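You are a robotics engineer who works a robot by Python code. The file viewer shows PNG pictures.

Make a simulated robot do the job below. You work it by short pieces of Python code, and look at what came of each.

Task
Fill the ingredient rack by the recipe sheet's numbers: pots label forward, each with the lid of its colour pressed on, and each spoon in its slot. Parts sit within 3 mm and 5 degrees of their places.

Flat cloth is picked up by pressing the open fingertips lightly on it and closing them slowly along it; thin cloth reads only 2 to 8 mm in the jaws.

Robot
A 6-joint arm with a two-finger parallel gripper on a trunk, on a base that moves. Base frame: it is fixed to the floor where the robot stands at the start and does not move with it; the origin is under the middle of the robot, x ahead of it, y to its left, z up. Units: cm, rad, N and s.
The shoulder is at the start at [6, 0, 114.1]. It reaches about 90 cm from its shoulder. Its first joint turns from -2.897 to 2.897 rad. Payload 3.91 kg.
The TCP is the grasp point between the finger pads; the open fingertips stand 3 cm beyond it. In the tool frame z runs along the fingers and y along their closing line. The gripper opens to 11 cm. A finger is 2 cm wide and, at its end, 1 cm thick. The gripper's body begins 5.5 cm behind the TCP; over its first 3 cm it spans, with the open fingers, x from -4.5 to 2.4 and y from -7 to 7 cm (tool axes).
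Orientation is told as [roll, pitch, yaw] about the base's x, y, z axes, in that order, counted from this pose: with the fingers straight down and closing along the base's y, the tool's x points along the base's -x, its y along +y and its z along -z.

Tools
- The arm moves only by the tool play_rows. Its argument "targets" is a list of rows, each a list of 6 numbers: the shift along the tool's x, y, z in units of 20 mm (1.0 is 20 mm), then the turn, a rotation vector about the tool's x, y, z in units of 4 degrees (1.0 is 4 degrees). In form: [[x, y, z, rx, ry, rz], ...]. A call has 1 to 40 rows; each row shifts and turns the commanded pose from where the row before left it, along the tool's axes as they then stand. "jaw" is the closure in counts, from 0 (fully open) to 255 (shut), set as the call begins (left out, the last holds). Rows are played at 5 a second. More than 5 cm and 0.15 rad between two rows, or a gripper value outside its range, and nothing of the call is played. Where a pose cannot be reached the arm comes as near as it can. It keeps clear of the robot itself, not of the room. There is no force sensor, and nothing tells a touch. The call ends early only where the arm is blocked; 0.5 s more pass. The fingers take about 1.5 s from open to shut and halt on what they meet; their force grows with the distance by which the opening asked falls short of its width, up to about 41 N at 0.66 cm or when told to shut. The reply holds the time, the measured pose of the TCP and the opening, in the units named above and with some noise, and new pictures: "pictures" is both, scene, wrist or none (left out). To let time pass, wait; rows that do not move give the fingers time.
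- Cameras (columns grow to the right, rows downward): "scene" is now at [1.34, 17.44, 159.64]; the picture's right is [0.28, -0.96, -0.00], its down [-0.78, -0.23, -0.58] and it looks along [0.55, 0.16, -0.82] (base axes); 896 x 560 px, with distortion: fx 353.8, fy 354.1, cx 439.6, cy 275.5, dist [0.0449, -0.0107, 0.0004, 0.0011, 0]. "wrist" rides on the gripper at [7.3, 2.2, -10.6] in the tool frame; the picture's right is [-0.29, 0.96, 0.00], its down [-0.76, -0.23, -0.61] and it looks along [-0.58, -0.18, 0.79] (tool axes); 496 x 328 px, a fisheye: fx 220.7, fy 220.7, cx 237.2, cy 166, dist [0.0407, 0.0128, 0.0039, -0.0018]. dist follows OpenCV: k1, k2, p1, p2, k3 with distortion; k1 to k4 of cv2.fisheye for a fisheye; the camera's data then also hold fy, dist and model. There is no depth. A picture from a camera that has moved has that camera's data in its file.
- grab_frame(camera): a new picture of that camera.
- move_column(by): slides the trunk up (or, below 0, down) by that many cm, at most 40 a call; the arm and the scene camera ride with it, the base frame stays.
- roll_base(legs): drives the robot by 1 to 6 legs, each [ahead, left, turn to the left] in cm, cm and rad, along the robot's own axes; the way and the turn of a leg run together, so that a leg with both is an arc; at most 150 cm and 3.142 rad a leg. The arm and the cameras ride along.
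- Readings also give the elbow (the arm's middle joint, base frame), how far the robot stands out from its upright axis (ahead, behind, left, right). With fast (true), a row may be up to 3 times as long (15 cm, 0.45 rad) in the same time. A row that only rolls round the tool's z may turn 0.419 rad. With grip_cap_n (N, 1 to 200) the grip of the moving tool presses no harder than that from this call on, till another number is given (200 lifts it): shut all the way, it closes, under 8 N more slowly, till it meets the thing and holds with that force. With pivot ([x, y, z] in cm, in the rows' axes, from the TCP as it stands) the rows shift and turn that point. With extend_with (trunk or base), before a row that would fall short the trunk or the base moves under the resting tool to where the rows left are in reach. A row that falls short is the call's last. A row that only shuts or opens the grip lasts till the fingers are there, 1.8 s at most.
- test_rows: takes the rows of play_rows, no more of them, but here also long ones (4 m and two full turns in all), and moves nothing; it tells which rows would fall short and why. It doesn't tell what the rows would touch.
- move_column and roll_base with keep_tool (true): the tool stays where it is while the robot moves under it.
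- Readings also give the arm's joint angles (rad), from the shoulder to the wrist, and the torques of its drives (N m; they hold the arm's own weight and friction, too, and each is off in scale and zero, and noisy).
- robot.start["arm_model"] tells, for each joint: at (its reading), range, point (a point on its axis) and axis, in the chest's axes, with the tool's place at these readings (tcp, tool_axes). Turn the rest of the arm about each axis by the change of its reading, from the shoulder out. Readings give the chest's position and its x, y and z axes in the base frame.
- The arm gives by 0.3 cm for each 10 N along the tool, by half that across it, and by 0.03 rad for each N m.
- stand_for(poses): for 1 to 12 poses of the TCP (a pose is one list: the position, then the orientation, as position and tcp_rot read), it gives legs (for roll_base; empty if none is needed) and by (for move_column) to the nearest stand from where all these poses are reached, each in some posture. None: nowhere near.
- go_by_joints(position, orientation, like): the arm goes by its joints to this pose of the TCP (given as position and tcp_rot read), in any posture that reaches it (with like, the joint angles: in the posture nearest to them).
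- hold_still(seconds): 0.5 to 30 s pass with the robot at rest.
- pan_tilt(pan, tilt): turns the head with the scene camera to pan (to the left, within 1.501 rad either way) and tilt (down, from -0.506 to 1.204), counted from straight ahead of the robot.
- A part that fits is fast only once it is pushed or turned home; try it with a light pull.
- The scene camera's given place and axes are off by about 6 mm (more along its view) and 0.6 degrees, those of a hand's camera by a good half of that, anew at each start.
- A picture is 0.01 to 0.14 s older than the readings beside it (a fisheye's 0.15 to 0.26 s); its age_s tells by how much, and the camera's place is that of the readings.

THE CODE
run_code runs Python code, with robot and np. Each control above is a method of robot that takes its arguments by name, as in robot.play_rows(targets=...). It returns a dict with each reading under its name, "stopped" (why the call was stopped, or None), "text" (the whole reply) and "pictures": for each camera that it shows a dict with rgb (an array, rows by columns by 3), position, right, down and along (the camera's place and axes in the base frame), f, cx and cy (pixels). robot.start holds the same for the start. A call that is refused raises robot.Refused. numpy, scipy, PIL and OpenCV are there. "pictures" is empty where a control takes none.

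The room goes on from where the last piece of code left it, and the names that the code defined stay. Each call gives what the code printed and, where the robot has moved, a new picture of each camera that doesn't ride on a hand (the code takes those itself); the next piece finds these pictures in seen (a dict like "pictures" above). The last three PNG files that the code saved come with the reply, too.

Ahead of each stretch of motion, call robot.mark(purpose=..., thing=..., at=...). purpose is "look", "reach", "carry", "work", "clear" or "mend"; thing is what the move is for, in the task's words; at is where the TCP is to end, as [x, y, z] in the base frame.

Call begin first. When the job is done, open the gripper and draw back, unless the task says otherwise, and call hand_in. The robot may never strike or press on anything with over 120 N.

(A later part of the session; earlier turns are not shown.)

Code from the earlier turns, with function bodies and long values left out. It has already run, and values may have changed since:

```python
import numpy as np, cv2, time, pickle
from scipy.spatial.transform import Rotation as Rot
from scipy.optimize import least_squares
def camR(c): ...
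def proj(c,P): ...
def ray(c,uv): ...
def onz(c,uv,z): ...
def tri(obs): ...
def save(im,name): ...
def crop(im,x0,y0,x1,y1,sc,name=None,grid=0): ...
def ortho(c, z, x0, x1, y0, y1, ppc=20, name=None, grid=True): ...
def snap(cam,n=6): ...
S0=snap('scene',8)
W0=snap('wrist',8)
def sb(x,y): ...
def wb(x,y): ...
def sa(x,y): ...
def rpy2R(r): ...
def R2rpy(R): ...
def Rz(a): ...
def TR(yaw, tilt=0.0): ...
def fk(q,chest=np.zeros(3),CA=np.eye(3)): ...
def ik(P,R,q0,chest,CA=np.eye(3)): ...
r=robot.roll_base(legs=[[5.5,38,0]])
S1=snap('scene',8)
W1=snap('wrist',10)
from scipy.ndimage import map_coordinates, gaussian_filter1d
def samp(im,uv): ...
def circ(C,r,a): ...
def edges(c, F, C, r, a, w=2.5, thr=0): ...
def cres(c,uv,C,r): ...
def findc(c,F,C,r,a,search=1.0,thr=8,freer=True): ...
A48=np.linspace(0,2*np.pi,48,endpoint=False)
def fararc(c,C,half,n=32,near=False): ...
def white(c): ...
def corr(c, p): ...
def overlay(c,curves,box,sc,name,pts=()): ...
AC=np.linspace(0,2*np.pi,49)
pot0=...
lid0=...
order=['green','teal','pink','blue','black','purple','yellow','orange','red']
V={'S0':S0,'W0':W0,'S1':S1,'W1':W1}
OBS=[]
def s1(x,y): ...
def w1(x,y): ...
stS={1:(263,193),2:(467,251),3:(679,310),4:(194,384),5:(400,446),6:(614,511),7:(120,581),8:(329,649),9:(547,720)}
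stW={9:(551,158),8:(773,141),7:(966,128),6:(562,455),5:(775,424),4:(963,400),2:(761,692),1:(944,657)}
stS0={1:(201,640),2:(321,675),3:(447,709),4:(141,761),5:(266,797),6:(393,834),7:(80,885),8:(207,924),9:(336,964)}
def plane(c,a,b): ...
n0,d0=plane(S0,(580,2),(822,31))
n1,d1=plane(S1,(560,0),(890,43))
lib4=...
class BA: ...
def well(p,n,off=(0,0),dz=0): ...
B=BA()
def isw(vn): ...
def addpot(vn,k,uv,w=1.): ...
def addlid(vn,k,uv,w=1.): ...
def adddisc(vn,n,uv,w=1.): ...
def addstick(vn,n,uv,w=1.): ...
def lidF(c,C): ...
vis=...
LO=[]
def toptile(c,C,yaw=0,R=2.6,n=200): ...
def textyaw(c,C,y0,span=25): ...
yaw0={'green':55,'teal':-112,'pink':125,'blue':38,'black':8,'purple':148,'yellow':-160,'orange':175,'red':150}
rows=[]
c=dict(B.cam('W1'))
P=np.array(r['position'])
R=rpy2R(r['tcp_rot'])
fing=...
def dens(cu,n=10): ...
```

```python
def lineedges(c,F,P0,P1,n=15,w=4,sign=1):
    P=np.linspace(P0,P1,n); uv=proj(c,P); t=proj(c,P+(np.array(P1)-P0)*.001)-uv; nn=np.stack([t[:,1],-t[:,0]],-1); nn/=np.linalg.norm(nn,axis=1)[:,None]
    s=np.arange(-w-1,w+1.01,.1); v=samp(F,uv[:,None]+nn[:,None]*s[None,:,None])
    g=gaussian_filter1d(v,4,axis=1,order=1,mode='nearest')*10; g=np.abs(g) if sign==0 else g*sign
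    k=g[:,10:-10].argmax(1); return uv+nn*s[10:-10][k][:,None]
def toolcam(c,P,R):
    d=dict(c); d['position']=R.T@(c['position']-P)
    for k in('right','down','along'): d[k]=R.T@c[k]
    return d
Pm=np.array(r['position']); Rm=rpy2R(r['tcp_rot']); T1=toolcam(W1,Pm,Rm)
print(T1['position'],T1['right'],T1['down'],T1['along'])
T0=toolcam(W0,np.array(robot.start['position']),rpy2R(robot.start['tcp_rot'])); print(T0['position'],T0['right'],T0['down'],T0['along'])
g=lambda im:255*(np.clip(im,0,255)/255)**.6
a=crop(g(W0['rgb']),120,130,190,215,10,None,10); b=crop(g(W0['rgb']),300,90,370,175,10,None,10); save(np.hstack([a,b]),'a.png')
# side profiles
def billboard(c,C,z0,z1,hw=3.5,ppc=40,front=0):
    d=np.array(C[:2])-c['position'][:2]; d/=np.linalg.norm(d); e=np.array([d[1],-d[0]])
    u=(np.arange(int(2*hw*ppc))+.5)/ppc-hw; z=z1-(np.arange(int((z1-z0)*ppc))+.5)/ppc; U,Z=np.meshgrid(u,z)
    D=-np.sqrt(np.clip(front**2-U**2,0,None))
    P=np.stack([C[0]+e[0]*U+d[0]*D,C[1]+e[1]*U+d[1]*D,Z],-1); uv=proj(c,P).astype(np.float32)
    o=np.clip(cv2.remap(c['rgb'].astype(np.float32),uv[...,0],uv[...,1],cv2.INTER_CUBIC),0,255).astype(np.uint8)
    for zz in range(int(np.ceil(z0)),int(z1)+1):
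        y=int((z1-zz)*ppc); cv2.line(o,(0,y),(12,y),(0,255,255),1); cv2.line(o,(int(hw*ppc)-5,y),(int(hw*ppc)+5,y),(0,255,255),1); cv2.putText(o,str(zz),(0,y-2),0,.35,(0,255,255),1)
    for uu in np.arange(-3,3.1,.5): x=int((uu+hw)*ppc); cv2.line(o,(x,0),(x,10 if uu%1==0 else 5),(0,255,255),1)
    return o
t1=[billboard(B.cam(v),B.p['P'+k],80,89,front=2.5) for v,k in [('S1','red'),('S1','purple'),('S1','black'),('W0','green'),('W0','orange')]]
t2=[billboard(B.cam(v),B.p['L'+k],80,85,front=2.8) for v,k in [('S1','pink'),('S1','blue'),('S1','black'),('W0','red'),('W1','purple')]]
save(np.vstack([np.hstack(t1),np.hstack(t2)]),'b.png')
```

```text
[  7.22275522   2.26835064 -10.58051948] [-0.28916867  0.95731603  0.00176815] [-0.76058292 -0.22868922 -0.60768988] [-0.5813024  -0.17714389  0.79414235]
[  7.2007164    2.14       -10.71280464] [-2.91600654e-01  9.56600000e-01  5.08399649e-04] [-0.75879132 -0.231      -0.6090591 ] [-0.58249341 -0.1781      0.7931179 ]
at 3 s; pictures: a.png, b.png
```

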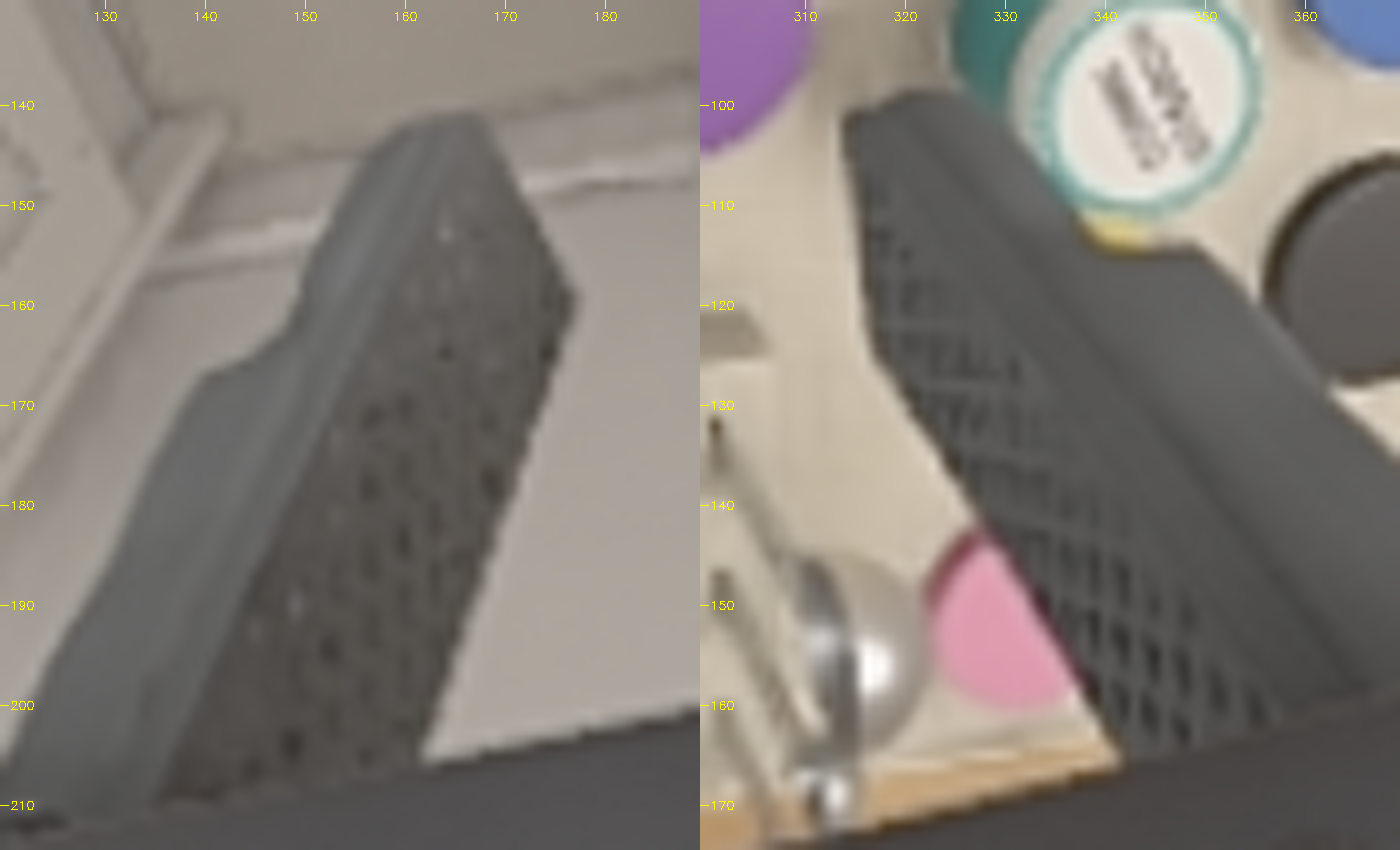

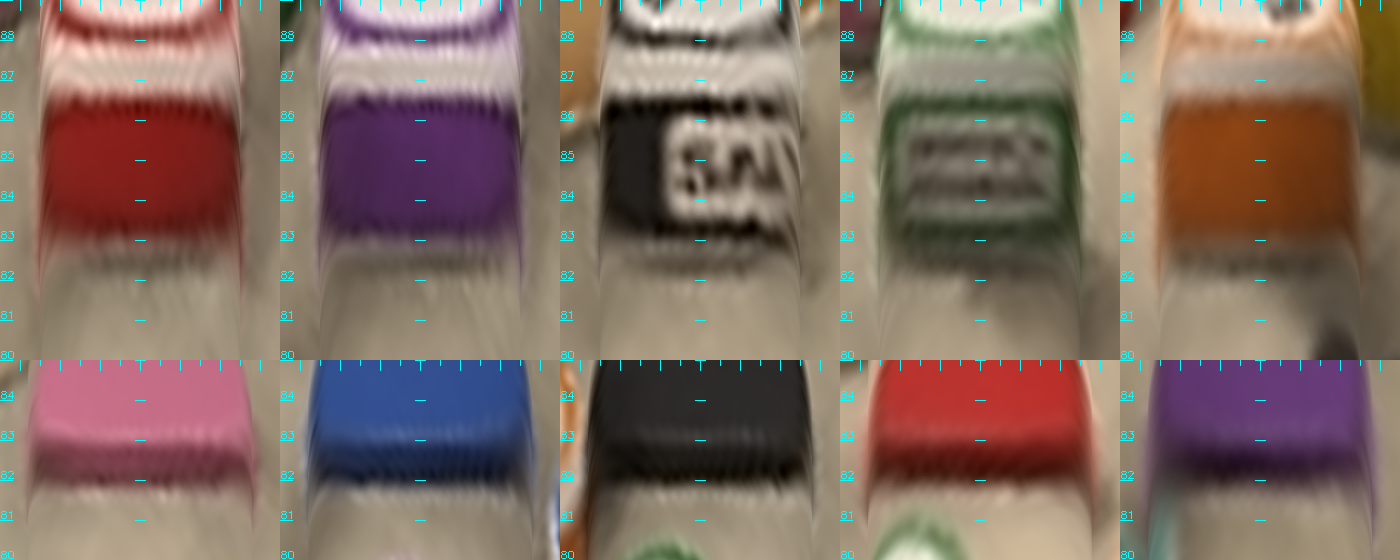

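```python
lib5=r'''
def V2R(v): return TR(v[3],v[4])@Rot.from_euler('x',np.radians(v[5])).as_matrix()
def R2V(P,R,ref):
    s=least_squares(lambda a:Rot.from_matrix(V2R(np.r_[0,0,0,a])@R.T).as_rotvec(),ref[3:]); return np.r_[P,s.x]
def plan(v0,wps,win=1.6):
    # wps: (pose vector, cm per row); corners are rounded and the ends eased
    ts=[0.]; vs=[np.array(v0,float)]
    for v,sp in wps:
        v=np.array(v,float); a=np.radians(np.linalg.norm(v[3:]-vs[-1][3:]))
        ts.append(ts[-1]+max(np.linalg.norm(v[:3]-vs[-1][:3])/sp,a/.143,1e-3)); vs.append(v)
    vs=np.array(vs); T=ts[-1]+win; n=int(np.ceil(T-1e-6)); out=[]
    for t in np.linspace(0,T,n+1)[1:]:
        tt=np.linspace(t-win,t,41); out.append([np.interp(tt,ts,vs[:,k]).mean() for k in range(6)])
    out[-1]=vs[-1]; return np.array(out)
def torows(v0,path):
    rows=[]; P=np.array(v0[:3]); R=V2R(v0)
    for v in path:
        Rn=V2R(v); rows.append(np.r_[R.T@(v[:3]-P)/2,np.degrees(Rot.from_matrix(R.T@Rn).as_rotvec())/4].tolist()); P=v[:3]; R=Rn
    return rows
def jawc(w): return int(round(255*(1-w/11.)))
def checkpath(path):
    q=np.array(LAST['joint angles']); ch=np.array(LAST['chest position']); CA=np.array(LAST['chest axes']).T; worst=0; qs=[]
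    for v in path:
        q,e=ik(v[:3],V2R(v),q,ch,CA); worst=max(worst,e); qs.append(q)
    qs=np.array(qs); return worst,qs
def go(wps,jaw=None,cap=None,win=1.6,dry=False,quiet=False,pre=0):
    global CMD,LAST,MEAS
    path=plan(CMD,wps,win) if len(wps) else np.array([CMD])
    if pre: path=np.vstack([[CMD]*pre,path])
    rows=torows(CMD,path); e,qs=checkpath(path)
    if dry:
        print(len(rows),'rows; ik err',round(e,3),'qmin',qs.min(0).round(2),'qmax',qs.max(0).round(2)); print(path.round(1)); print(robot.test_rows(targets=rows[:40])['text']); return path
    assert e<.05,('unreachable',e,qs.min(0),qs.max(0))
    kw={}
    if jaw is not None: kw['jaw']=jaw
    if cap is not None: kw['grip_cap_n']=cap
    for i in range(0,len(rows),40):
        LAST=robot.play_rows(targets=rows[i:i+40],**kw)
        if LAST['stopped']: break
    CMD=path[-1].copy(); MEAS=R2V(np.array(LAST['position']),rpy2R(LAST['tcp_rot']),CMD)
    LOG.append((CMD.copy(),MEAS.copy(),LAST))
    if not quiet: print('t',LAST['time'],'rows',len(rows),'cmd',CMD.round(2).tolist(),'meas-cmd',(MEAS-CMD).round(2).tolist(),'w',LAST['gripper_width'],'tq',LAST['joint torques'])
    if LAST['stopped']: print(LAST['text']); raise RuntimeError('stopped: '+str(LAST['stopped']))
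    return LAST
def at(G,yaw,tilt=0.,d=0.,lean=0.):
    # pose whose point d cm along the fingers lies at G
    v=np.r_[0,0,0,yaw,tilt,lean].astype(float); v[:3]=np.array(G,float)-d*V2R(v)[:,2]; return v
def up(v,dz): return np.array(v,float)+[0,0,dz,0,0,0]
'''
open('lib5.py','w').write(lib5); exec(lib5)
LAST=r; LOG=[]
TN=dict(T0); 
for k in('position','right','down','along'): TN[k]=(T0[k]+T1[k])/2
TN['position']=(TN['position']*2+[7.3,2.2,-10.6])/3
B.view('T',TN,(.03,.001)); B.add('fing',[1.,3.,5.5],[.1,.1,.05])
for uv,sx,sy in [((167.3,141.0),1,-1),((177.2,159.3),-1,-1),((313.3,101.3),1,1),((316.7,125.5),-1,1)]:
    B.obs.append(('T',(lambda p,sx=sx,sy=sy:(np.array([sx*p['fing'][0],sy*p['fing'][2],p['fing'][1]]),None)),np.array(uv),1.5))
B.add('fz',[-2.,-2.],3.)
for i,(uv,sy) in enumerate([((161.7,205.5),-1),((341.7,166),1)]):
    B.obs.append(('T',(lambda p,i=i,sy=sy:(np.array([-p['fing'][0],sy*p['fing'][2],p['fz'][i]]),None)),np.array(uv),1.5))
B.solve(); B.show(['mw','ms','fing','fz','rack','zz','Pgreen']); print([e.round(2) for e in B.res(B.p)[-6:]])
PY={'green':55.3,'teal':-65,'pink':120.5,'blue':35,'black':5.5,'purple':147.3,'yellow':-159.6,'orange':173,'red':153.6}
print('teal',[textyaw(B.cam(v),np.r_[B.p['Pteal'],B.p['zz'][0]],-65) for v in('W0','W1','S0')])
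CMD=np.array([46.22,16.47,114.66,np.degrees(.0089),0,0])
G=np.r_[B.p['Pgreen'],B.p['zz'][0]-1.9]; g=at(G,55.3,12,1.1); print(g)
_=go([(up(g,9),4),(up(g,5.5),2)],dry=True)
```

```text
cost 93.20445126627465 3803
mw [-0.1823, 0.0778, -0.2298, -0.0033, -0.0015, -0.0022] [0.0494, 0.0737, 0.1391, 0.0021, 0.002, 0.0019]
ms [0.2884, -0.157, 1.1832, 0.0003, -0.0045, -0.0043] [0.128, 0.1682, 0.2213, 0.0021, 0.0019, 0.0022]
fing [0.936, 3.027, 5.492] [0.027, 0.093, 0.043]
fz [-1.849, -1.86] [0.118, 0.119]
rack [70.216, 50.961, 86.132, -0.082, 7.999, 8.0, 2.5] [0.142, 0.099, 0.165, 0.002, 0.005, 0.005, 0.005]
zz [87.784, 83.061] [0.158, 0.17]
Pgreen [52.704, 13.021] [0.101, 0.072]
[array([-0.43, -0.33]), array([0.41, 0.91]), array([0.63, 0.22]), array([-0.12, -0.93]), array([-0.1 , -0.03]), array([-0.42,  0.23])]
teal [np.float64(-67.75), np.float64(-69.0), np.float64(-68.0)]
[52.57421535 12.83279712 86.95981925 55.3        12.          0.        ]
11 rows; ik err 0.0 qmin [ 0.56  0.38  0.    1.47  0.    0.79 -1.81] qmax [ 0.64  0.91  0.    1.59  0.3   1.2  -0.6 ]
[[ 46.5  16.3 113.9   2.7   0.5   0. ]
 [ 47.2  15.9 111.8   8.9   1.8   0. ]
 [ 48.1  15.4 109.2  16.4   3.5   0. ]
 [ 48.9  14.9 106.7  23.8   5.1   0. ]
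 [ 49.8  14.4 104.2  31.2   6.7   0. ]
 [ 50.6  13.9 101.7  38.6   8.3   0. ]
 [ 51.5  13.4  99.1  46.   10.    0. ]
 [ 52.3  13.   96.7  52.6  11.4   0. ]
 [ 52.6  12.8  94.6  55.3  12.    0. ]
 [ 52.6  12.8  93.   55.3  12.    0. ]
 [ 52.6  12.8  92.5  55.3  12.    0. ]]
every row is in reach
at 3 s; pictures: scene
```

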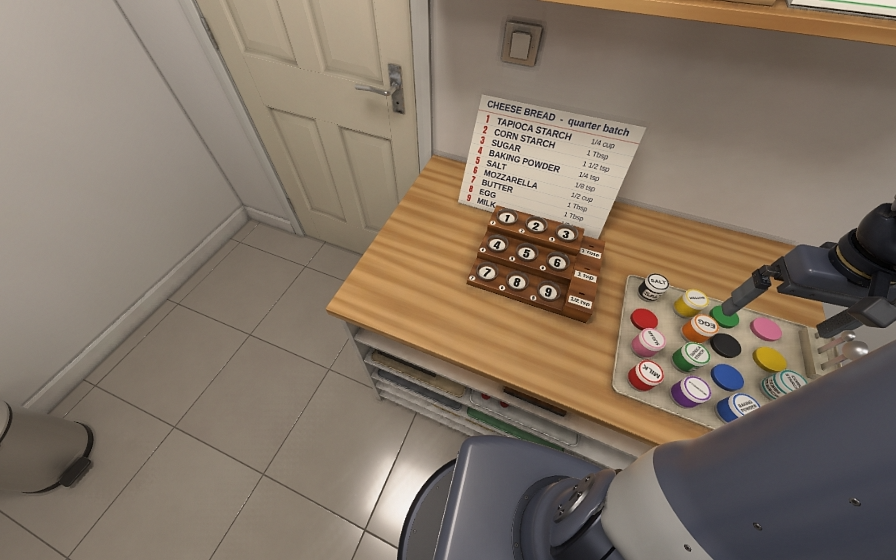

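```python
PY['teal']=-68.3
robot.mark(purpose='reach',thing='tapioca starch pot',at=g[:3].round(1).tolist())
go([(up(g,9),4),(up(g,5.5),2)],jaw=jawc(6.6))
print(LAST['text'])
W2=snap('wrist',8); S2=snap('scene',4)
print(toolcam(W2,MEAS[:3],V2R(MEAS))['position'])
p,R_,_=fk(LAST['joint angles'],np.array(LAST['chest position']),np.array(LAST['chest axes']).T); print(R2V(p,R_,CMD)-CMD)
B.view('W2',W2,(.05,.002)); c=B.cam('W2')
overlay(c,[circ(np.r_[B.p['P'+k],B.p['zz'][0]],2.01,AC) for k in order]+[circ(np.r_[B.p['L'+k],B.p['zz'][1]],2.81,AC) for k in order],(0,0,496,260),2.6,'a.png')
```

```text
t 5.9 rows 11 cmd [52.57, 12.83, 92.46, 55.3, 12.0, 0.0] meas-cmd [-0.11, 0.26, 0.01, -0.01, -0.2, -0.11] w 6.58 tq [0.54, -19.6, 0.41, -5.45, 0.13, 0.22, 0.1]
time: 5.9
position: [52.46, 13.09, 92.47]
tcp_rot: [0.002, -0.206, 0.965]
gripper_width: 6.58
joint angles: [0.637, 0.904, 0.0, 1.477, 0.293, 0.787, -1.805]
joint torques: [0.54, -19.6, 0.41, -5.45, 0.13, 0.22, 0.1]
elbow: [33.26, 21.99, 138.54]
joints allow a turn about the tool's z of: [4.712, -1.222]
trunk travel left (down, up): [-58.1, 0.9]
robot x, y, heading: [5.6, 37.61, 0.011]
stands out: [52.2, 29.6, 29.6, 34.4]
chest position: [5.53, 37.68, 114.12]
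chest axes: [[1.0, 0.0089, -0.0007], [-0.0089, 1.0, 0.0003], [0.0007, -0.0003, 1.0]]
head pan, tilt: [0.288, 0.953]
[  7.29253765   2.0305074  -10.49970163]
[-0.0838589   0.29602919  0.05476908  0.07165874 -0.18680784 -0.00289927]
at 6 s; pictures: scene, a.png
```

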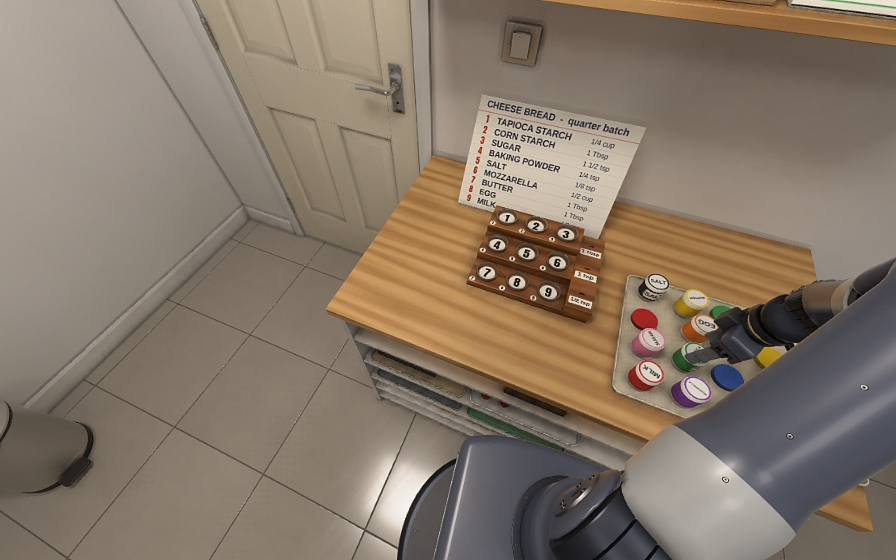

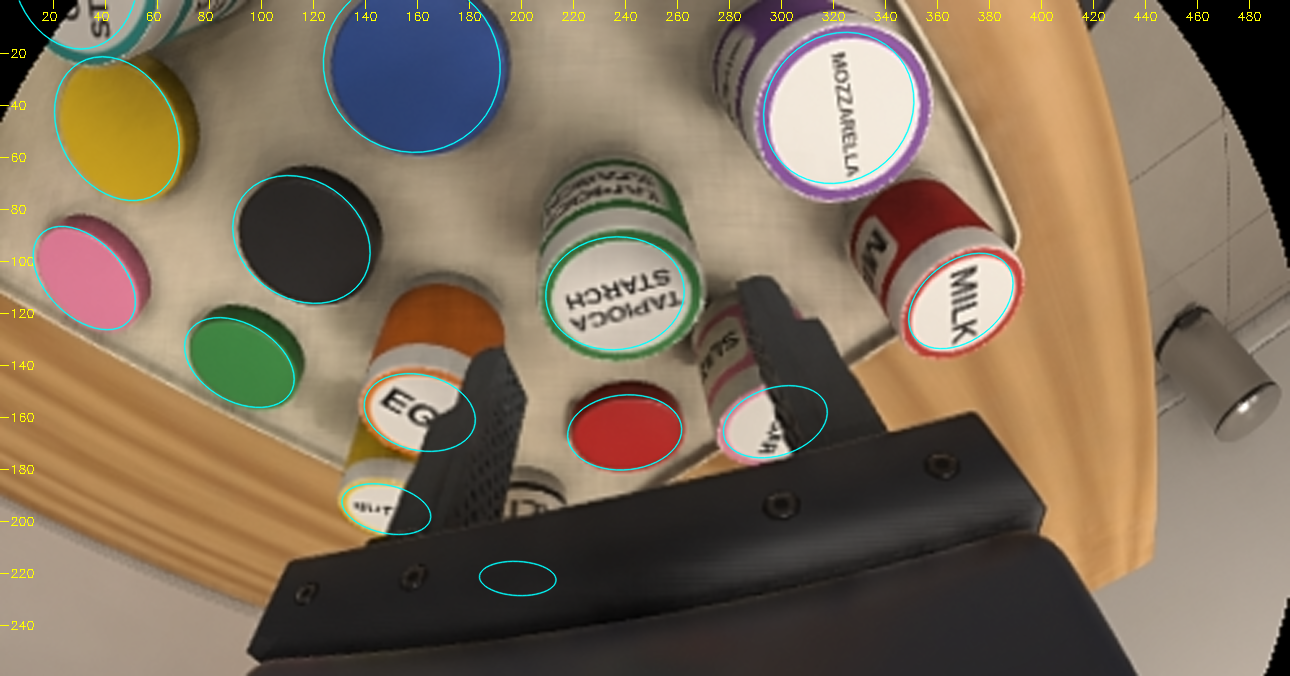

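```python
def toolpose(c,ref=None):
    T=B.cam('T'); R=camR(c).T@camR(T); P=c['position']-R@T['position']; return R2V(P,R,CMD if ref is None else ref)
def fusedcam(W,meas):
    # mean of the camera's own reading and the TCP's reading
    R=V2R(meas); d=dict(W); d['position']=(W['position']+meas[:3]+R@TN['position'])/2
    for k in('right','down','along'): d[k]=(W[k]+R@TN[k])/2
    return d
B.view('W2',fusedcam(W2,MEAS),(.05,.0015)); c=B.cam('W2'); F=white(c)
for k in['green','purple','red']:
    f=findc(c,F,np.r_[B.p['P'+k],B.p['zz'][0]],2.01,A48,.3); addpot('W2',k,f[2],1.5); print(k,(f[0][:2]-B.p['P'+k]).round(2),f[1],f[3])
for k in['yellow','black','pink','green','red','blue']:
    C=np.r_[B.p['L'+k],B.p['zz'][1]]; f=findc(c,lidF(c,C),C,2.81,fararc(c,C,1.3),.3); addlid('W2',k,f[2],1.); print(k,(f[0][:2]-C[:2]).round(2),f[1],f[3])
B.solve(); B.show(['mw','vT','vW2','iw','fing','rack','zz','rr','Pgreen']); print([round(float(np.sqrt(np.mean(e**2))/o[3]),2) for o,e in zip(B.obs,B.res(B.p)) if o[0]=='W2'])
c=B.cam('W2'); TP=toolpose(c); print(TP.round(2),(TP-MEAS).round(2),(TP-CMD).round(2))
print([textyaw(c,np.r_[B.p['P'+k],B.p['zz'][0]],PY[k],10) for k in['green','purple','red']])
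def unwrap(c,C,yaw,z0,z1,half=80,r=2.5,ppc=50):
    a=np.radians(yaw+180+np.linspace(-half,half,int(np.radians(2*half)*r*ppc))); z=np.linspace(z1,z0,int((z1-z0)*ppc)); A,Z=np.meshgrid(a,z)
    uv=proj(c,np.stack([C[0]+r*np.cos(A),C[1]+r*np.sin(A),Z],-1)).astype(np.float32)
    o=np.clip(cv2.remap(c['rgb'].astype(np.float32),uv[...,0],uv[...,1],cv2.INTER_CUBIC),0,255).astype(np.uint8)
    for d in range(-half,half+1,10): x=int((d+half)/(2*half)*(o.shape[1]-1)); cv2.line(o,(x,0),(x,30 if d==0 else 10),(255,0,0),1)
    return o
save(cv2.resize(unwrap(c,B.p['Pgreen'],55.3,81.5,88),None,fx=2,fy=2),'a.png')
```

```text
green [-0.04  0.33] 2.0445983431914945 0.1498098901275623
purple [-0.07  0.35] 2.043256364441893 0.09103655357459621
red [-0.06  0.37] 2.0458546722251505 0.08779937135169445
yellow [0.01 0.24] 2.7881130647790346 0.19564279420694733
black [0.01 0.28] 2.7945767087173454 0.1461346782396301
pink [0.27 0.13] 2.6369317341824097 0.335920599064
green [0.06 0.25] 2.793255091232536 0.13304696127462276
red [0.08 0.38] 2.7770872495155587 0.14697353934524537
blue [-0.05  0.32] 2.8235216046782705 0.1439960874994898
cost 109.9076632474464 4144
mw [-0.2079, 0.0866, -0.4509, -0.003, -0.0009, -0.0026] [0.0438, 0.0719, 0.1058, 0.0018, 0.0018, 0.0016]
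vT [0.0004, 0.0172, 0.0093, -0.0003, 0.0, 0.0] [0.0285, 0.0292, 0.0296, 0.001, 0.001, 0.001]
vW2 [-0.0571, -0.0241, -0.0029, 0.0003, -0.0003, -0.0005] [0.044, 0.0421, 0.0425, 0.0013, 0.0012, 0.0011]
iw [-0.0004, -0.0468, -0.073] [0.0014, 0.2859, 0.2679]
fing [0.944, 3.034, 5.556] [0.027, 0.093, 0.035]
rack [70.005, 51.064, 86.384, -0.082, 7.999, 8.0, 2.5] [0.103, 0.08, 0.13, 0.002, 0.005, 0.005, 0.005]
zz [87.996, 83.279] [0.122, 0.132]
rr [2.086, 2.08, 0.786, 0.803, 2.007, 2.023, 2.801, 2.803] [0.011, 0.017, 0.01, 0.015, 0.006, 0.004, 0.022, 0.018]
Pgreen [52.524, 13.118] [0.063, 0.054]
[0.19, 0.15, 0.15, 0.21, 0.16, 0.46, 0.14, 0.18, 0.17]
[ 5.253e+01  1.296e+01  9.237e+01  5.533e+01  1.174e+01 -6.000e-02] [ 0.07 -0.13 -0.1   0.04 -0.06  0.05] [-0.05  0.12 -0.09  0.03 -0.26 -0.06]
[np.float64(55.05), np.float64(147.3), np.float64(153.6)]
at 6 s; pictures: a.png
```

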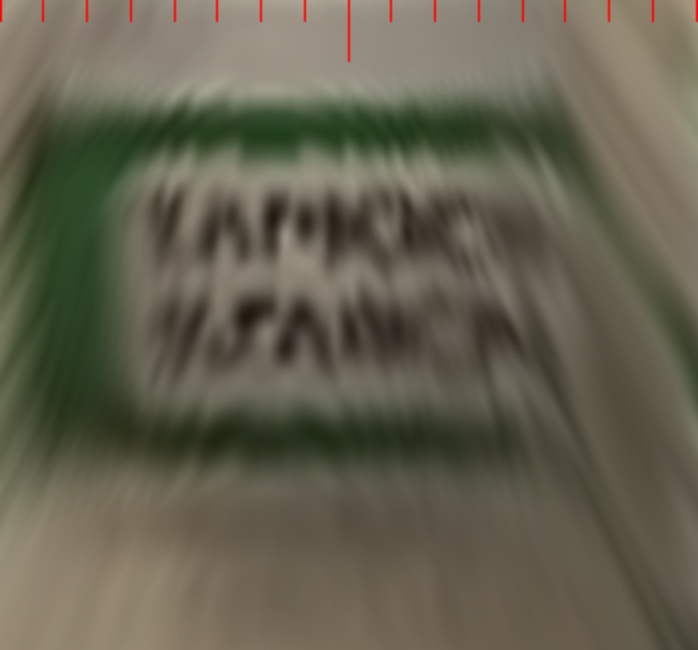

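```python
OFF=TP-CMD
g=at(np.r_[B.p['Pgreen'],B.p['zz'][0]-1.9],55.2,12,1.1)
go([(g-OFF,1.8)])
go([],jaw=255,cap=25)
W3=snap('wrist',6)
B.view('W3',fusedcam(W3,MEAS),(.05,.0015)); c=B.cam('W3')
overlay(c,[circ(np.r_[B.p['P'+k],B.p['zz'][0]],2.02,AC) for k in order]+[circ(np.r_[B.p['L'+k],B.p['zz'][1]],2.80,AC) for k in order],(0,0,496,260),2.6,'a.png')
```

```text
t 7.4 rows 5 cmd [52.44, 12.81, 87.27, 55.17, 12.26, 0.06] meas-cmd [0.03, 0.03, 0.08, -0.16, -0.17, 0.16] w 6.58 tq [0.31, -19.73, 0.39, -4.75, 0.08, 0.26, 0.19]
t 8.5 rows 1 cmd [52.44, 12.81, 87.27, 55.17, 12.26, 0.06] meas-cmd [-0.01, 0.08, 0.1, -0.22, 0.0, -0.12] w 4.92 tq [-0.08, -20.77, 0.37, -4.56, 0.18, 0.14, 0.14]
at 9 s; pictures: scene, a.png
```

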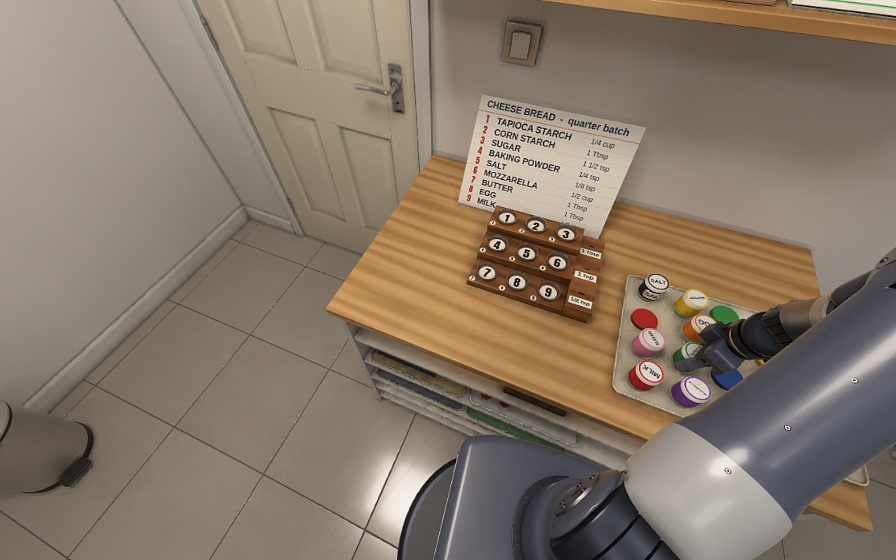

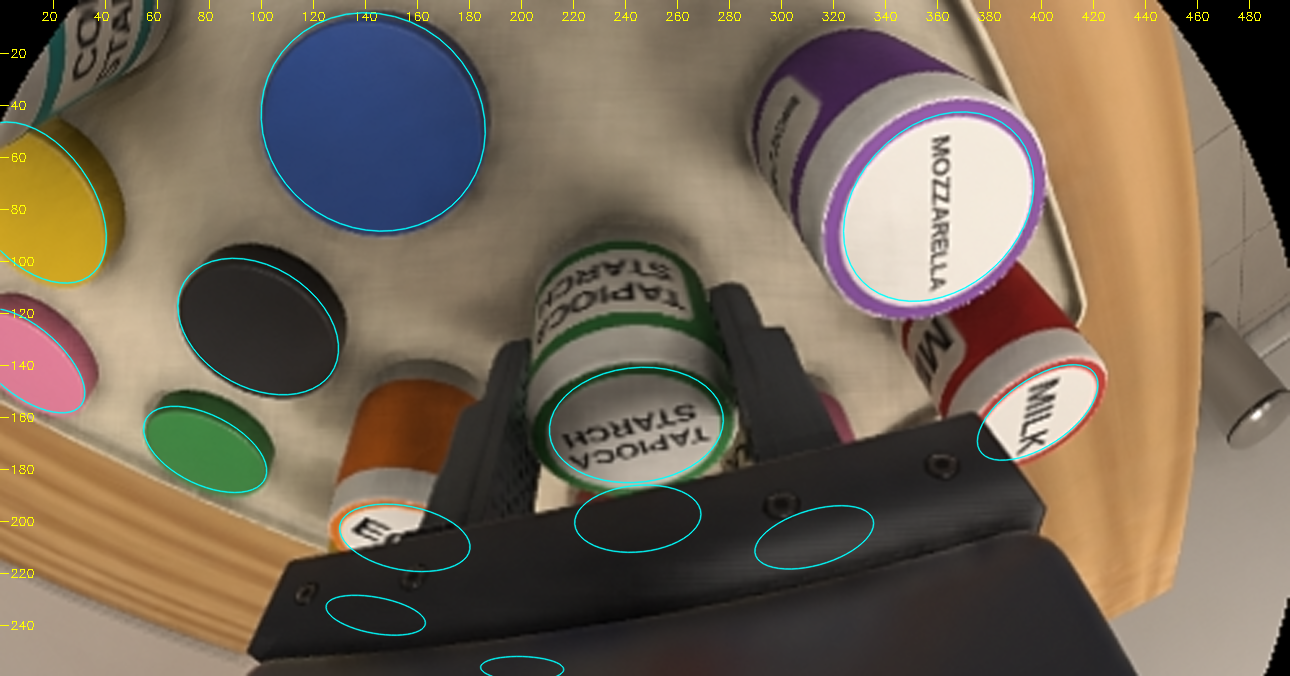

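```python
HP=5.8
def placepose(n,yaw,tilt): return at(well(B.p,n,dz=HP-1.9),yaw,tilt,1.1)
RY=np.degrees(B.p['rack'][3]); pl=placepose(1,RY,12); print(pl,RY)
robot.mark(purpose='carry',thing='tapioca starch pot to place 1',at=pl[:3].round(1).tolist())
go([(up(CMD,9),3),(up(pl-OFF,5),4.5),(up(pl-OFF,2.2),1.6)])
W4=snap('wrist',8); B.view('W4',fusedcam(W4,MEAS),(.05,.0015)); c=B.cam('W4'); M4=MEAS.copy()
overlay(c,[circ(well(B.p,n),2.08,AC) for n in range(1,10)]+[circ(well(B.p,n,B.p['stick']),.8,AC) for n in range(1,10)],(0,0,496,260),2.6,'a.png')
```

```text
[78.40129822 58.40457888 93.85951501 -4.67212509 12.          0.        ] -4.672125085688535
t 13.2 rows 19 cmd [78.45, 58.28, 96.15, -4.71, 12.26, 0.06] meas-cmd [-0.08, 0.18, 0.03, -0.05, -0.05, -0.12] w 4.92 tq [0.16, -26.46, 0.39, -8.05, 0.01, -0.1, 0.11]
at 13 s; pictures: scene, a.png
```

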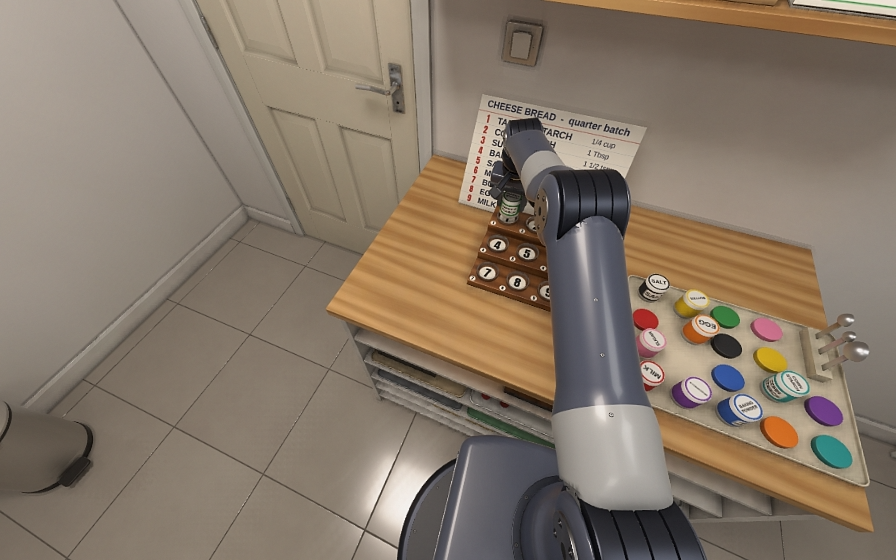

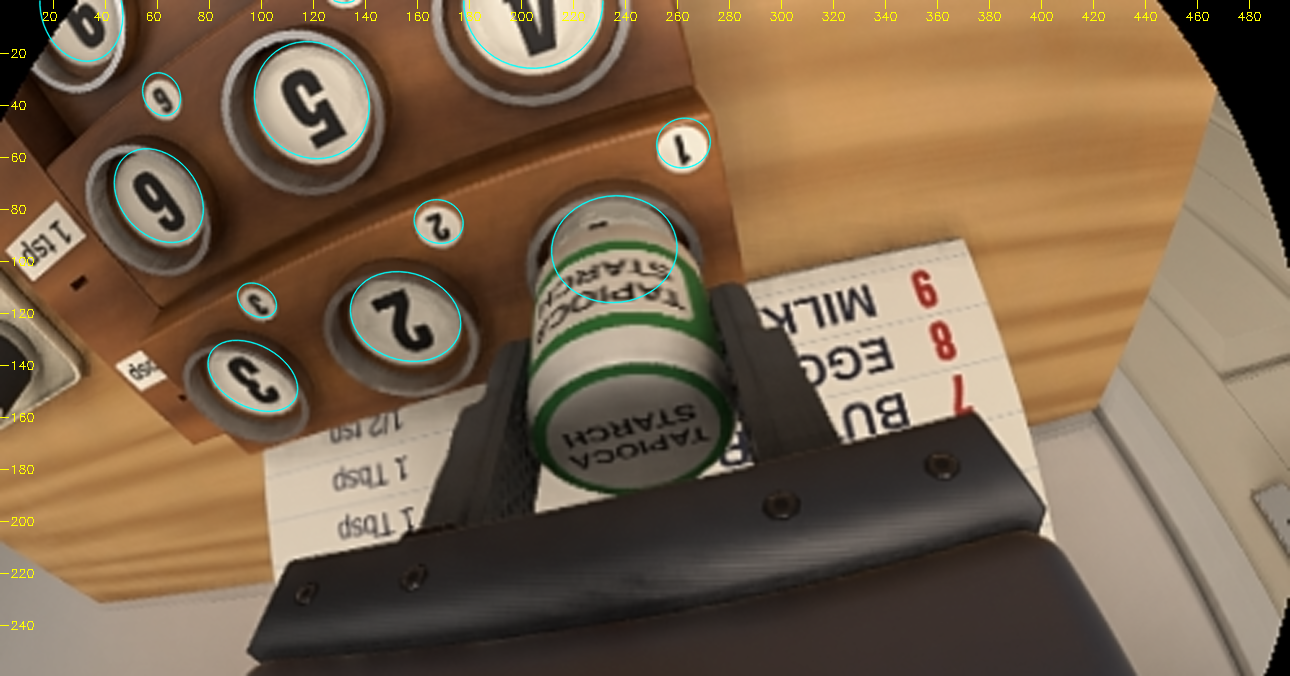

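```python
c=B.cam('W3'); F=white(c)
for k in['purple']:
    f=findc(c,F,np.r_[B.p['P'+k],B.p['zz'][0]],2.02,A48,.3); addpot('W3',k,f[2],1.5); print(k,(f[0][:2]-B.p['P'+k]).round(2),f[1],f[3])
for k in['black','green','blue']:
    C=np.r_[B.p['L'+k],B.p['zz'][1]]; f=findc(c,lidF(c,C),C,2.81,fararc(c,C,1.3),.3); addlid('W3',k,f[2],1.); print(k,(f[0][:2]-C[:2]).round(2),f[1],f[3])
f=findc(c,F,np.r_[B.p['Pgreen'],B.p['zz'][0]],2.02,A48,.3,thr=4); print('held',f[0],f[1],f[3],len(f[2])); B.add('Hgreen',f[0][:2],1.)
B.obs.append(('W3',(lambda p:(np.r_[p['Hgreen'],p['zz'][0]],p['rr'][5])),f[2],1.5))
def intool(p,vn,Pw):
    c=B.cam(vn,p); T=B.cam('T',p); return T['position']+camR(T).T@(camR(c)@(Pw-c['position']))
B.extra.append(lambda p:intool(p,'W3',np.r_[p['Hgreen'],p['zz'][0]])[1]/.03)
c=B.cam('W4'); F=white(c)
for n in(1,2,3,6):
    f=findc(c,F,well(B.p,n,B.p['stick']),.8,A48,.3); addstick('W4',n,f[2],1.5); print('st',n,(f[0]-well(B.p,n,B.p['stick'])).round(2),f[1],f[3])
for n,h in((2,2.),(3,1.5),(5,3.1),(6,1.9),(4,1.2)):
    C=well(B.p,n); f=findc(c,F,C,2.08,fararc(c,C,h),.3); adddisc('W4',n,f[2],1.5); print('d',n,(f[0]-C).round(2),f[1],f[3])
B.solve(); B.show(['mw','vT','vW2','vW3','vW4','iw','fing','rack','stick','zz','rr','Pgreen','Hgreen']); print([round(float(np.sqrt(np.mean(e**2))/o[3]),2) for o,e in zip(B.obs,B.res(B.p)) if o[0] in('W3','W4')])
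H=intool(B.p,'W3',np.r_[B.p['Hgreen'],B.p['zz'][0]]); print('H',H)
TP3=toolpose(B.cam('W3'),LOG[-2][0]); print('TP3',TP3.round(2),(TP3-LOG[-2][0]).round(2))
c=B.cam('W4'); TP=toolpose(c); print(TP.round(2),(TP-MEAS).round(2),(TP-CMD).round(2))
Ht=TP[:3]+V2R(TP)@H; print('pot top',Ht,'well',well(B.p,1)); f=findc(c,F,Ht,2.02,A48,.2,thr=4); print(f[0],f[1],f[3], textyaw(c,f[0],RY,10),np.degrees(B.p['rack'][3]))
overlay(c,[circ(well(B.p,n,dz=dz),rr,AC) for n in range(1,7) for dz,rr in((0,2.6),(1,2.6),(1,2.9))],(20,0,290,180),5,'a.png')
```

```text
purple [0.1  0.06] 2.039571772151469 0.07835657516032121
black [0.25 0.05] 2.7824615749726136 0.11954700377788634
green [0.35 0.05] 2.782128015927483 0.13651503935010725
blue [0.16 0.05] 2.8075957220386627 0.18983491442163375
held [52.74731417 13.21122349 87.99610558] 2.0548711691442634 0.17576024928130005 48
st 1 [ 0.19 -0.09  0.  ] 0.7561834661602865 0.11867475482863889
st 2 [ 0.18 -0.11  0.  ] 0.7553139937724715 0.08538646627699885
st 3 [ 0.17 -0.12  0.  ] 0.7537490958035197 0.12529549469892143
st 6 [ 0.18 -0.11  0.  ] 0.7579969251584918 0.09479840331094626
d 2 [ 0.16 -0.13  0.  ] 2.101845953771267 0.15111144048581907
d 3 [ 0.16 -0.16  0.  ] 2.1000214554487187 0.10591349928438058
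d 5 [ 0.16 -0.11  0.  ] 2.0984276806584443 0.10874528564221109
d 6 [ 0.17 -0.14  0.  ] 2.092715202694914 0.10463700837767062
d 4 [ 0.16 -0.1   0.  ] 2.1041087290713993 0.089207892282487
cost 129.55617815257148 4703
mw [-0.1877, 0.1132, -0.4936, -0.0018, -0.0023, -0.0011] [0.0388, 0.0703, 0.0932, 0.0015, 0.0015, 0.0011]
vT [-0.0013, 0.0181, 0.0111, -0.0003, 0.0, -0.0001] [0.0272, 0.029, 0.0294, 0.001, 0.001, 0.001]
vW2 [-0.0843, 0.0074, 0.0094, -0.0008, -0.0001, -0.0007] [0.0347, 0.0328, 0.0321, 0.0012, 0.0011, 0.001]
vW3 [0.0284, -0.043, -0.0153, 0.0018, -0.0008, 0.0007] [0.0349, 0.033, 0.0332, 0.0013, 0.0012, 0.0011]
vW4 [0.005, -0.0132, -0.0141, 0.0004, 0.0002, -0.0003] [0.0397, 0.043, 0.0446, 0.0013, 0.0012, 0.0011]
iw [-0.0002, -0.0635, -0.0895] [0.0011, 0.2803, 0.2572]
fing [0.945, 3.024, 5.565] [0.027, 0.092, 0.032]
rack [70.105, 51.004, 86.437, -0.084, 7.998, 8.001, 2.5] [0.063, 0.048, 0.111, 0.001, 0.005, 0.004, 0.005]
stick [-3.05, 3.059] [0.01, 0.009]
zz [88.065, 83.35] [0.108, 0.116]
rr [2.09, 2.095, 0.786, 0.759, 2.006, 2.025, 2.799, 2.8] [0.01, 0.006, 0.01, 0.004, 0.006, 0.004, 0.021, 0.017]
Pgreen [52.549, 13.106] [0.048, 0.044]
Hgreen [52.608, 13.116] [0.049, 0.045]
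[0.1, 0.17, 0.16, 0.22, 0.22, 0.14, 0.1, 0.14, 0.11, 0.17, 0.13, 0.12, 0.12, 0.09]
H [-0.49676294  0.0039051  -0.60416756]
TP3 [ 5.240e+01  1.282e+01  8.737e+01  5.497e+01  1.210e+01 -6.000e-02] [-0.04  0.01  0.1  -0.2  -0.16 -0.12]
[ 7.836e+01  5.841e+01  9.616e+01 -4.680e+00  1.205e+01 -9.000e-02] [-0.01 -0.05 -0.02  0.07 -0.15 -0.03] [-0.09  0.12  0.01  0.02 -0.2  -0.15]
pot top [78.71576867 58.3792316  96.85600843] well [78.74289951 58.30909961 88.93651891]
[78.71711191 58.37909182 96.85600843] 2.032896783141864 0.11216379254888534 -5.422125085688535 -4.792754261203634
at 13 s; pictures: a.png
```

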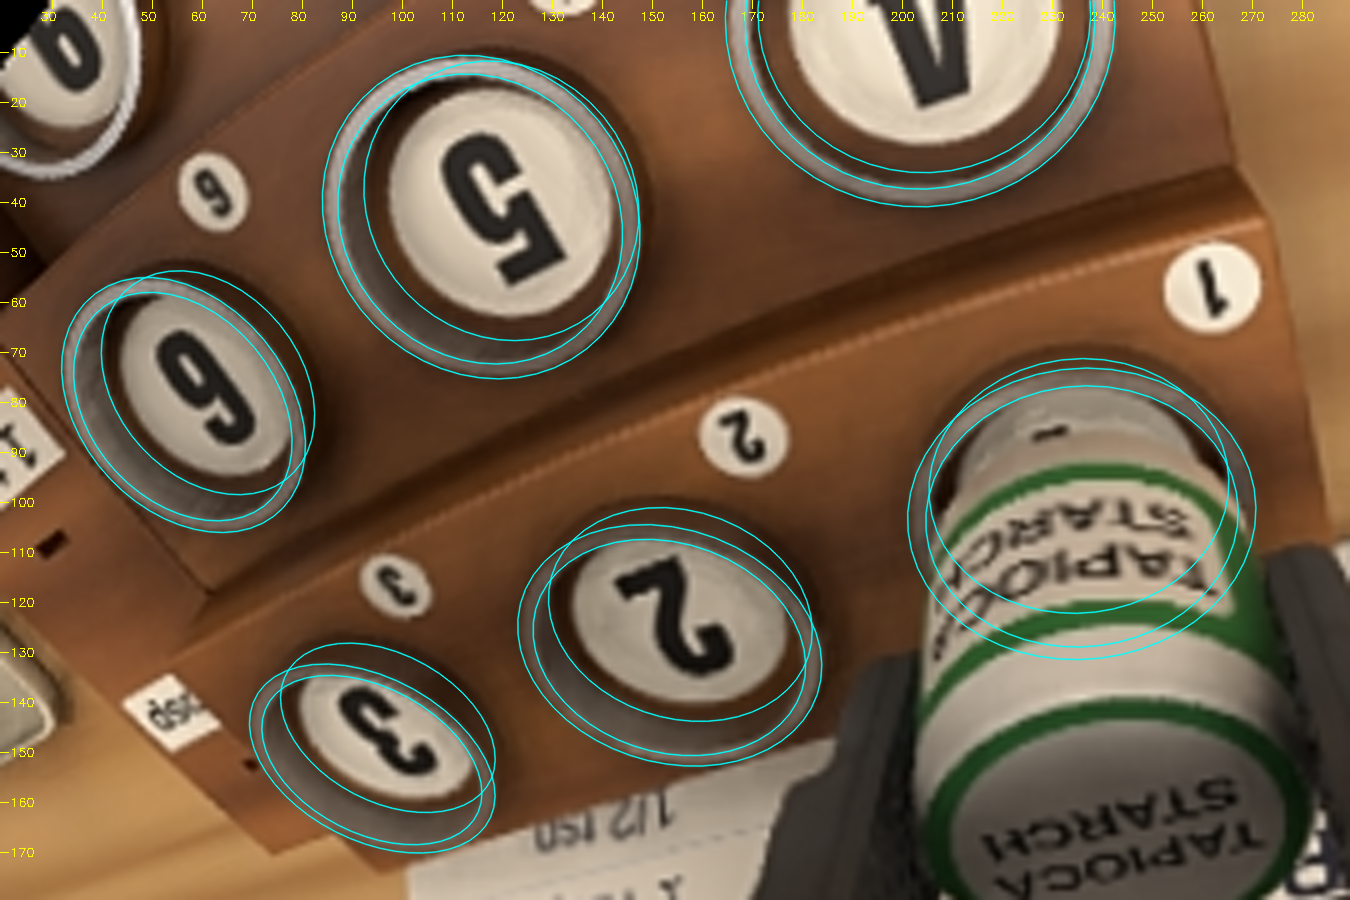

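```python
d=well(B.p,1,dz=HP-.08)-Ht
go([(CMD+np.r_[d[0],d[1],-.6,0,0,0],1.),(CMD+np.r_[d,0,0,0],1.)])
W5=snap('wrist',4); M5=MEAS.copy()
def locate(W,meas,feats,verbose=True):
    # pose of this one view from known circles: feats = [(kind,C,r,half)]
    c0=fusedcam(W,meas); k=B.p['iw']; c0['f']*=1+k[0]; c0['fy']*=1+k[0]; c0['cx']+=k[1]; c0['cy']+=k[2]
    c=corr(c0,B.p['mw']); F=white(c); ob=[]
    for kind,C,rr,half in feats:
        a=A48 if half>=3.1 else fararc(c,C,half); uv=proj(c,circ(C,rr,a))
        keep=visible(uv)
        if keep.sum()<12: continue
        f=findc(c,lidF(c,C) if kind=='lid' else F,C,rr,a[keep],.25)
        if f is None or f[3]>.3 or abs(f[1]-rr)>.08 or len(f[2])<10: continue
        ob.append((C,rr,f[2]))
    sd=np.r_[[.06]*3,[.0015]*3]
    def fn(x):
        cc=corr(c0,B.p['mw']+x); o=[cres(cc,uv,C,rr)*1.5 for C,rr,uv in ob]
        o=np.concatenate(o+[np.zeros(0)]); return np.r_[np.sign(o)*np.sqrt(2*(np.sqrt(1+o*o)-1)),x/sd]
    s=least_squares(fn,np.zeros(6),x_scale=sd); c=corr(c0,B.p['mw']+s.x)
    if verbose: print('locate: feats',len(ob),'shift',s.x[:3].round(2),'turn',np.degrees(s.x[3:]).round(2),'rms',np.round([np.sqrt(np.mean(cres(c,uv,C,rr)**2)) for C,rr,uv in ob],2))
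    return c
def visible(uv):
    u,v=uv[:,0],uv[:,1]; ok=(u>5)&(u<490)&(v>5)&(np.hypot(u-237,v-166)<245)
    ok&=~((v>216-(u-110)*57/265-4)&(u<405))
    w=LAST['gripper_width']/2; T=B.cam('T')
    for s in(1,-1):
        for y1,z1 in((1.15,3.15),(1.9,.8)):
            P=np.array([[x,s*y,z] for x in(-1.15,1.15) for y in(w-.15,w+y1) for z in(-5,z1)]); h=cv2.convexHull(proj(T,P).astype(np.float32))
            ok&=np.array([cv2.pointPolygonTest(h,(float(a),float(b)),False)<0 for a,b in uv])
    return ok
FILLED={}; ONTRAY=set(order); LIDS=set(order)
def rackfeats(skip=()):
    return [('w',well(B.p,n,B.p['stick']),B.p['rr'][3],3.2) for n in range(1,10)]+[('w',well(B.p,n),B.p['rr'][1],1.6) for n in range(1,10) if n not in FILLED and n not in skip]
def trayfeats(skip=()):
    return [('w',np.r_[B.p['P'+k],B.p['zz'][0]],B.p['rr'][5],3.2) for k in ONTRAY if k not in skip]+[('lid',np.r_[B.p['L'+k],B.p['zz'][1]],B.p['rr'][7],1.3) for k in LIDS if k!='pink' and 'L'+k not in skip]
def topfit(c,C,yaw):
    a=A48[visible(proj(c,circ(C,2.02,A48)))]; f=findc(c,white(c),C,2.025,a,.25,thr=4); return f[0],f[1],f[3],textyaw(c,f[0],yaw,10)
ONTRAY.discard('green')
c=locate(W5,M5,rackfeats((1,))); TP=toolpose(c); print((TP-CMD).round(2)); Ht=TP[:3]+V2R(TP)@H; print(Ht-well(B.p,1)); C,rr,e,yw=topfit(c,Ht,RY); print(C-well(B.p,1),rr,e,yw)
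crop(W5['rgb'],130,50,350,210,5,'a.png')
```

```text
t 14.3 rows 4 cmd [78.47, 58.21, 93.95, -4.71, 12.26, 0.06] meas-cmd [-0.09, 0.18, 0.01, -0.05, 0.0, -0.24] w 4.92 tq [1.22, -25.83, 0.24, -6.79, -0.39, 0.2, 0.09]
locate: feats 9 shift [-0.09  0.26 -0.2 ] turn [-0.04 -0.09 -0.09] rms [0.14 0.13 0.11 0.13 0.18 0.18 0.12 0.12 0.12]
[-0.11  0.03  0.31 -0.01 -0.07 -0.21]
[-0.02260524 -0.09067544  6.02235172]
[-0.02267585 -0.08956775  6.02235172] 2.0352671842362877 0.12204254989133106 -5.422125085688535
at 14 s; pictures: scene, a.png
```

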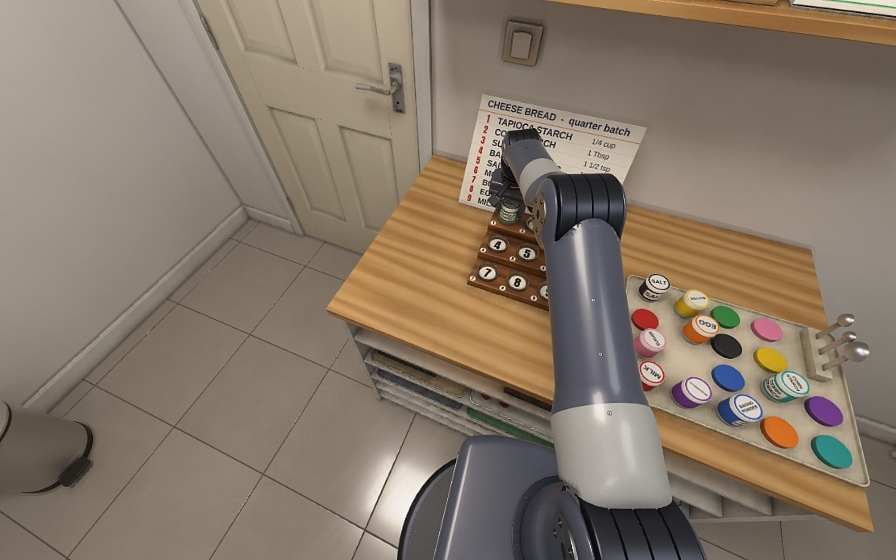

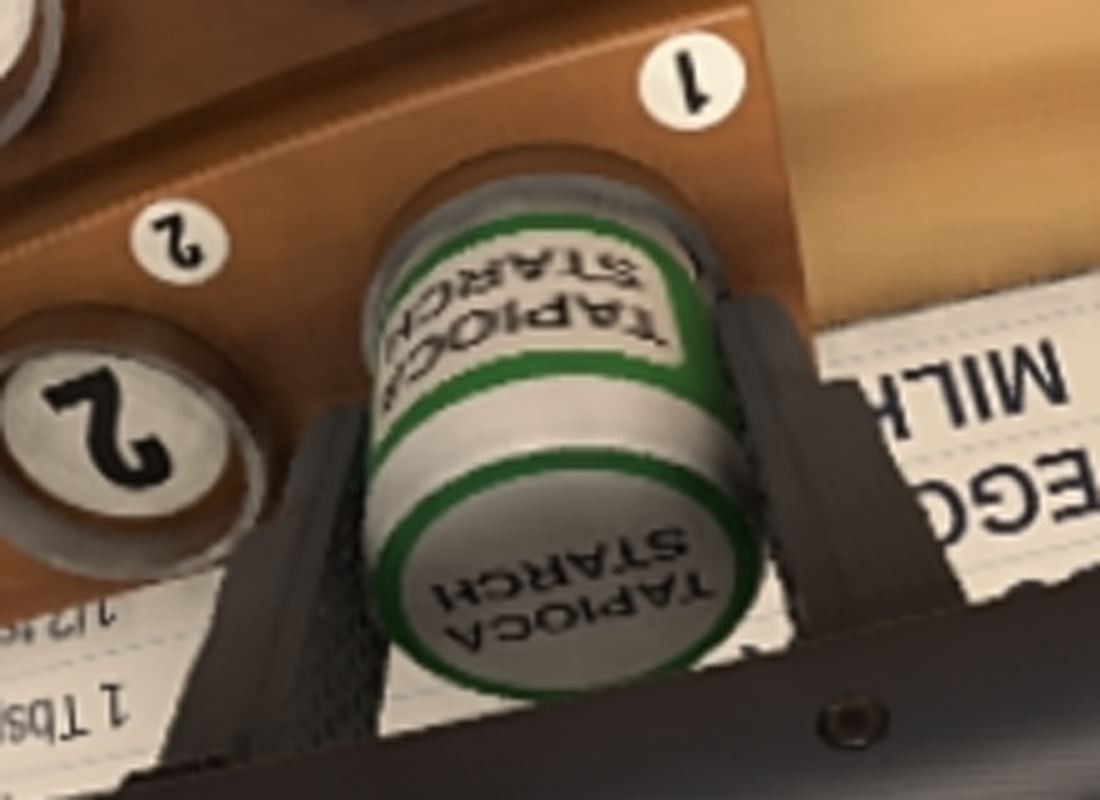

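```python
rr_=robot.grab_frame(camera='wrist'); print(rr_['text'],rr_['taken'],rr_['pictures']['wrist']['age_s'],rr_['pictures']['wrist']['position'],W5['position'],W5['sd'])
W6=snap('wrist',6)
c=locate(W6,M5,rackfeats((1,))); TP=toolpose(c); print((TP-CMD).round(2)); Ht=TP[:3]+V2R(TP)@H; print(Ht-well(B.p,1)); C,rr,e,yw=topfit(c,Ht,RY); print(C-well(B.p,1),rr,e,yw)
print(np.abs(W6['rgb']-W5['rgb']).mean(),W2['sd'],W3['sd'],W4['sd'],W2['imsd'],W3['imsd'],W4['imsd'],W5['imsd'],W6['imsd'])
for L in LOG:
    p,R_,_=fk(L[2]['joint angles'],np.array(L[2]['chest position']),np.array(L[2]['chest axes']).T); print((R2V(p,R_,L[0])-L[0]).round(2),(L[1]-L[0]).round(2),L[2]['chest position'])
overlay(c,[circ(well(B.p,n),2.09,AC) for n in range(2,10)]+[circ(well(B.p,n,B.p['stick']),.76,AC) for n in range(1,10)]+[circ(well(B.p,1,dz=1),2.9,AC)],(0,0,330,220),4,'a.png')
```

```text
taken  0.213 [ 69.32  61.23 102.83] [ 69.32  61.23 102.83] [0. 0. 0.]
locate: feats 9 shift [-0.09  0.26 -0.2 ] turn [-0.04 -0.09 -0.09] rms [0.14 0.13 0.11 0.14 0.19 0.18 0.12 0.11 0.12]
[-0.11  0.03  0.31 -0.01 -0.07 -0.21]
[-0.0225053  -0.09088688  6.02264546]
[-0.0233354  -0.08928414  6.02264546] 2.0341676007413327 0.1119280928034508 -5.422125085688535
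5.2126713 [7.10542736e-15 8.88178420e-16 0.00000000e+00] [7.10542736e-15 0.00000000e+00 0.00000000e+00] [1.42108547e-14 7.10542736e-15 2.84217094e-14] 5.0166554 4.9793167 5.287701 4.496147 2.986915
[-0.08  0.3   0.05  0.07 -0.19 -0.  ] [-0.11  0.26  0.01 -0.01 -0.2  -0.11] [5.53, 37.68, 114.12]
[-0.06  0.16  0.2  -0.02 -0.06  0.12] [ 0.03  0.03  0.08 -0.16 -0.17  0.16] [5.53, 37.68, 114.12]
[-0.11  0.18  0.2  -0.28 -0.08 -0.13] [-0.01  0.08  0.1  -0.22  0.   -0.12] [5.54, 37.67, 114.12]
[ 0.07  0.06  0.14 -0.02 -0.12 -0.16] [-0.08  0.18  0.03 -0.05 -0.05 -0.12] [5.67, 37.8, 114.13]
[-0.07  0.17  0.17  0.01 -0.1  -0.25] [-0.09  0.18  0.01 -0.05  0.   -0.24] [5.68, 37.83, 114.13]
at 14 s; pictures: a.png
```

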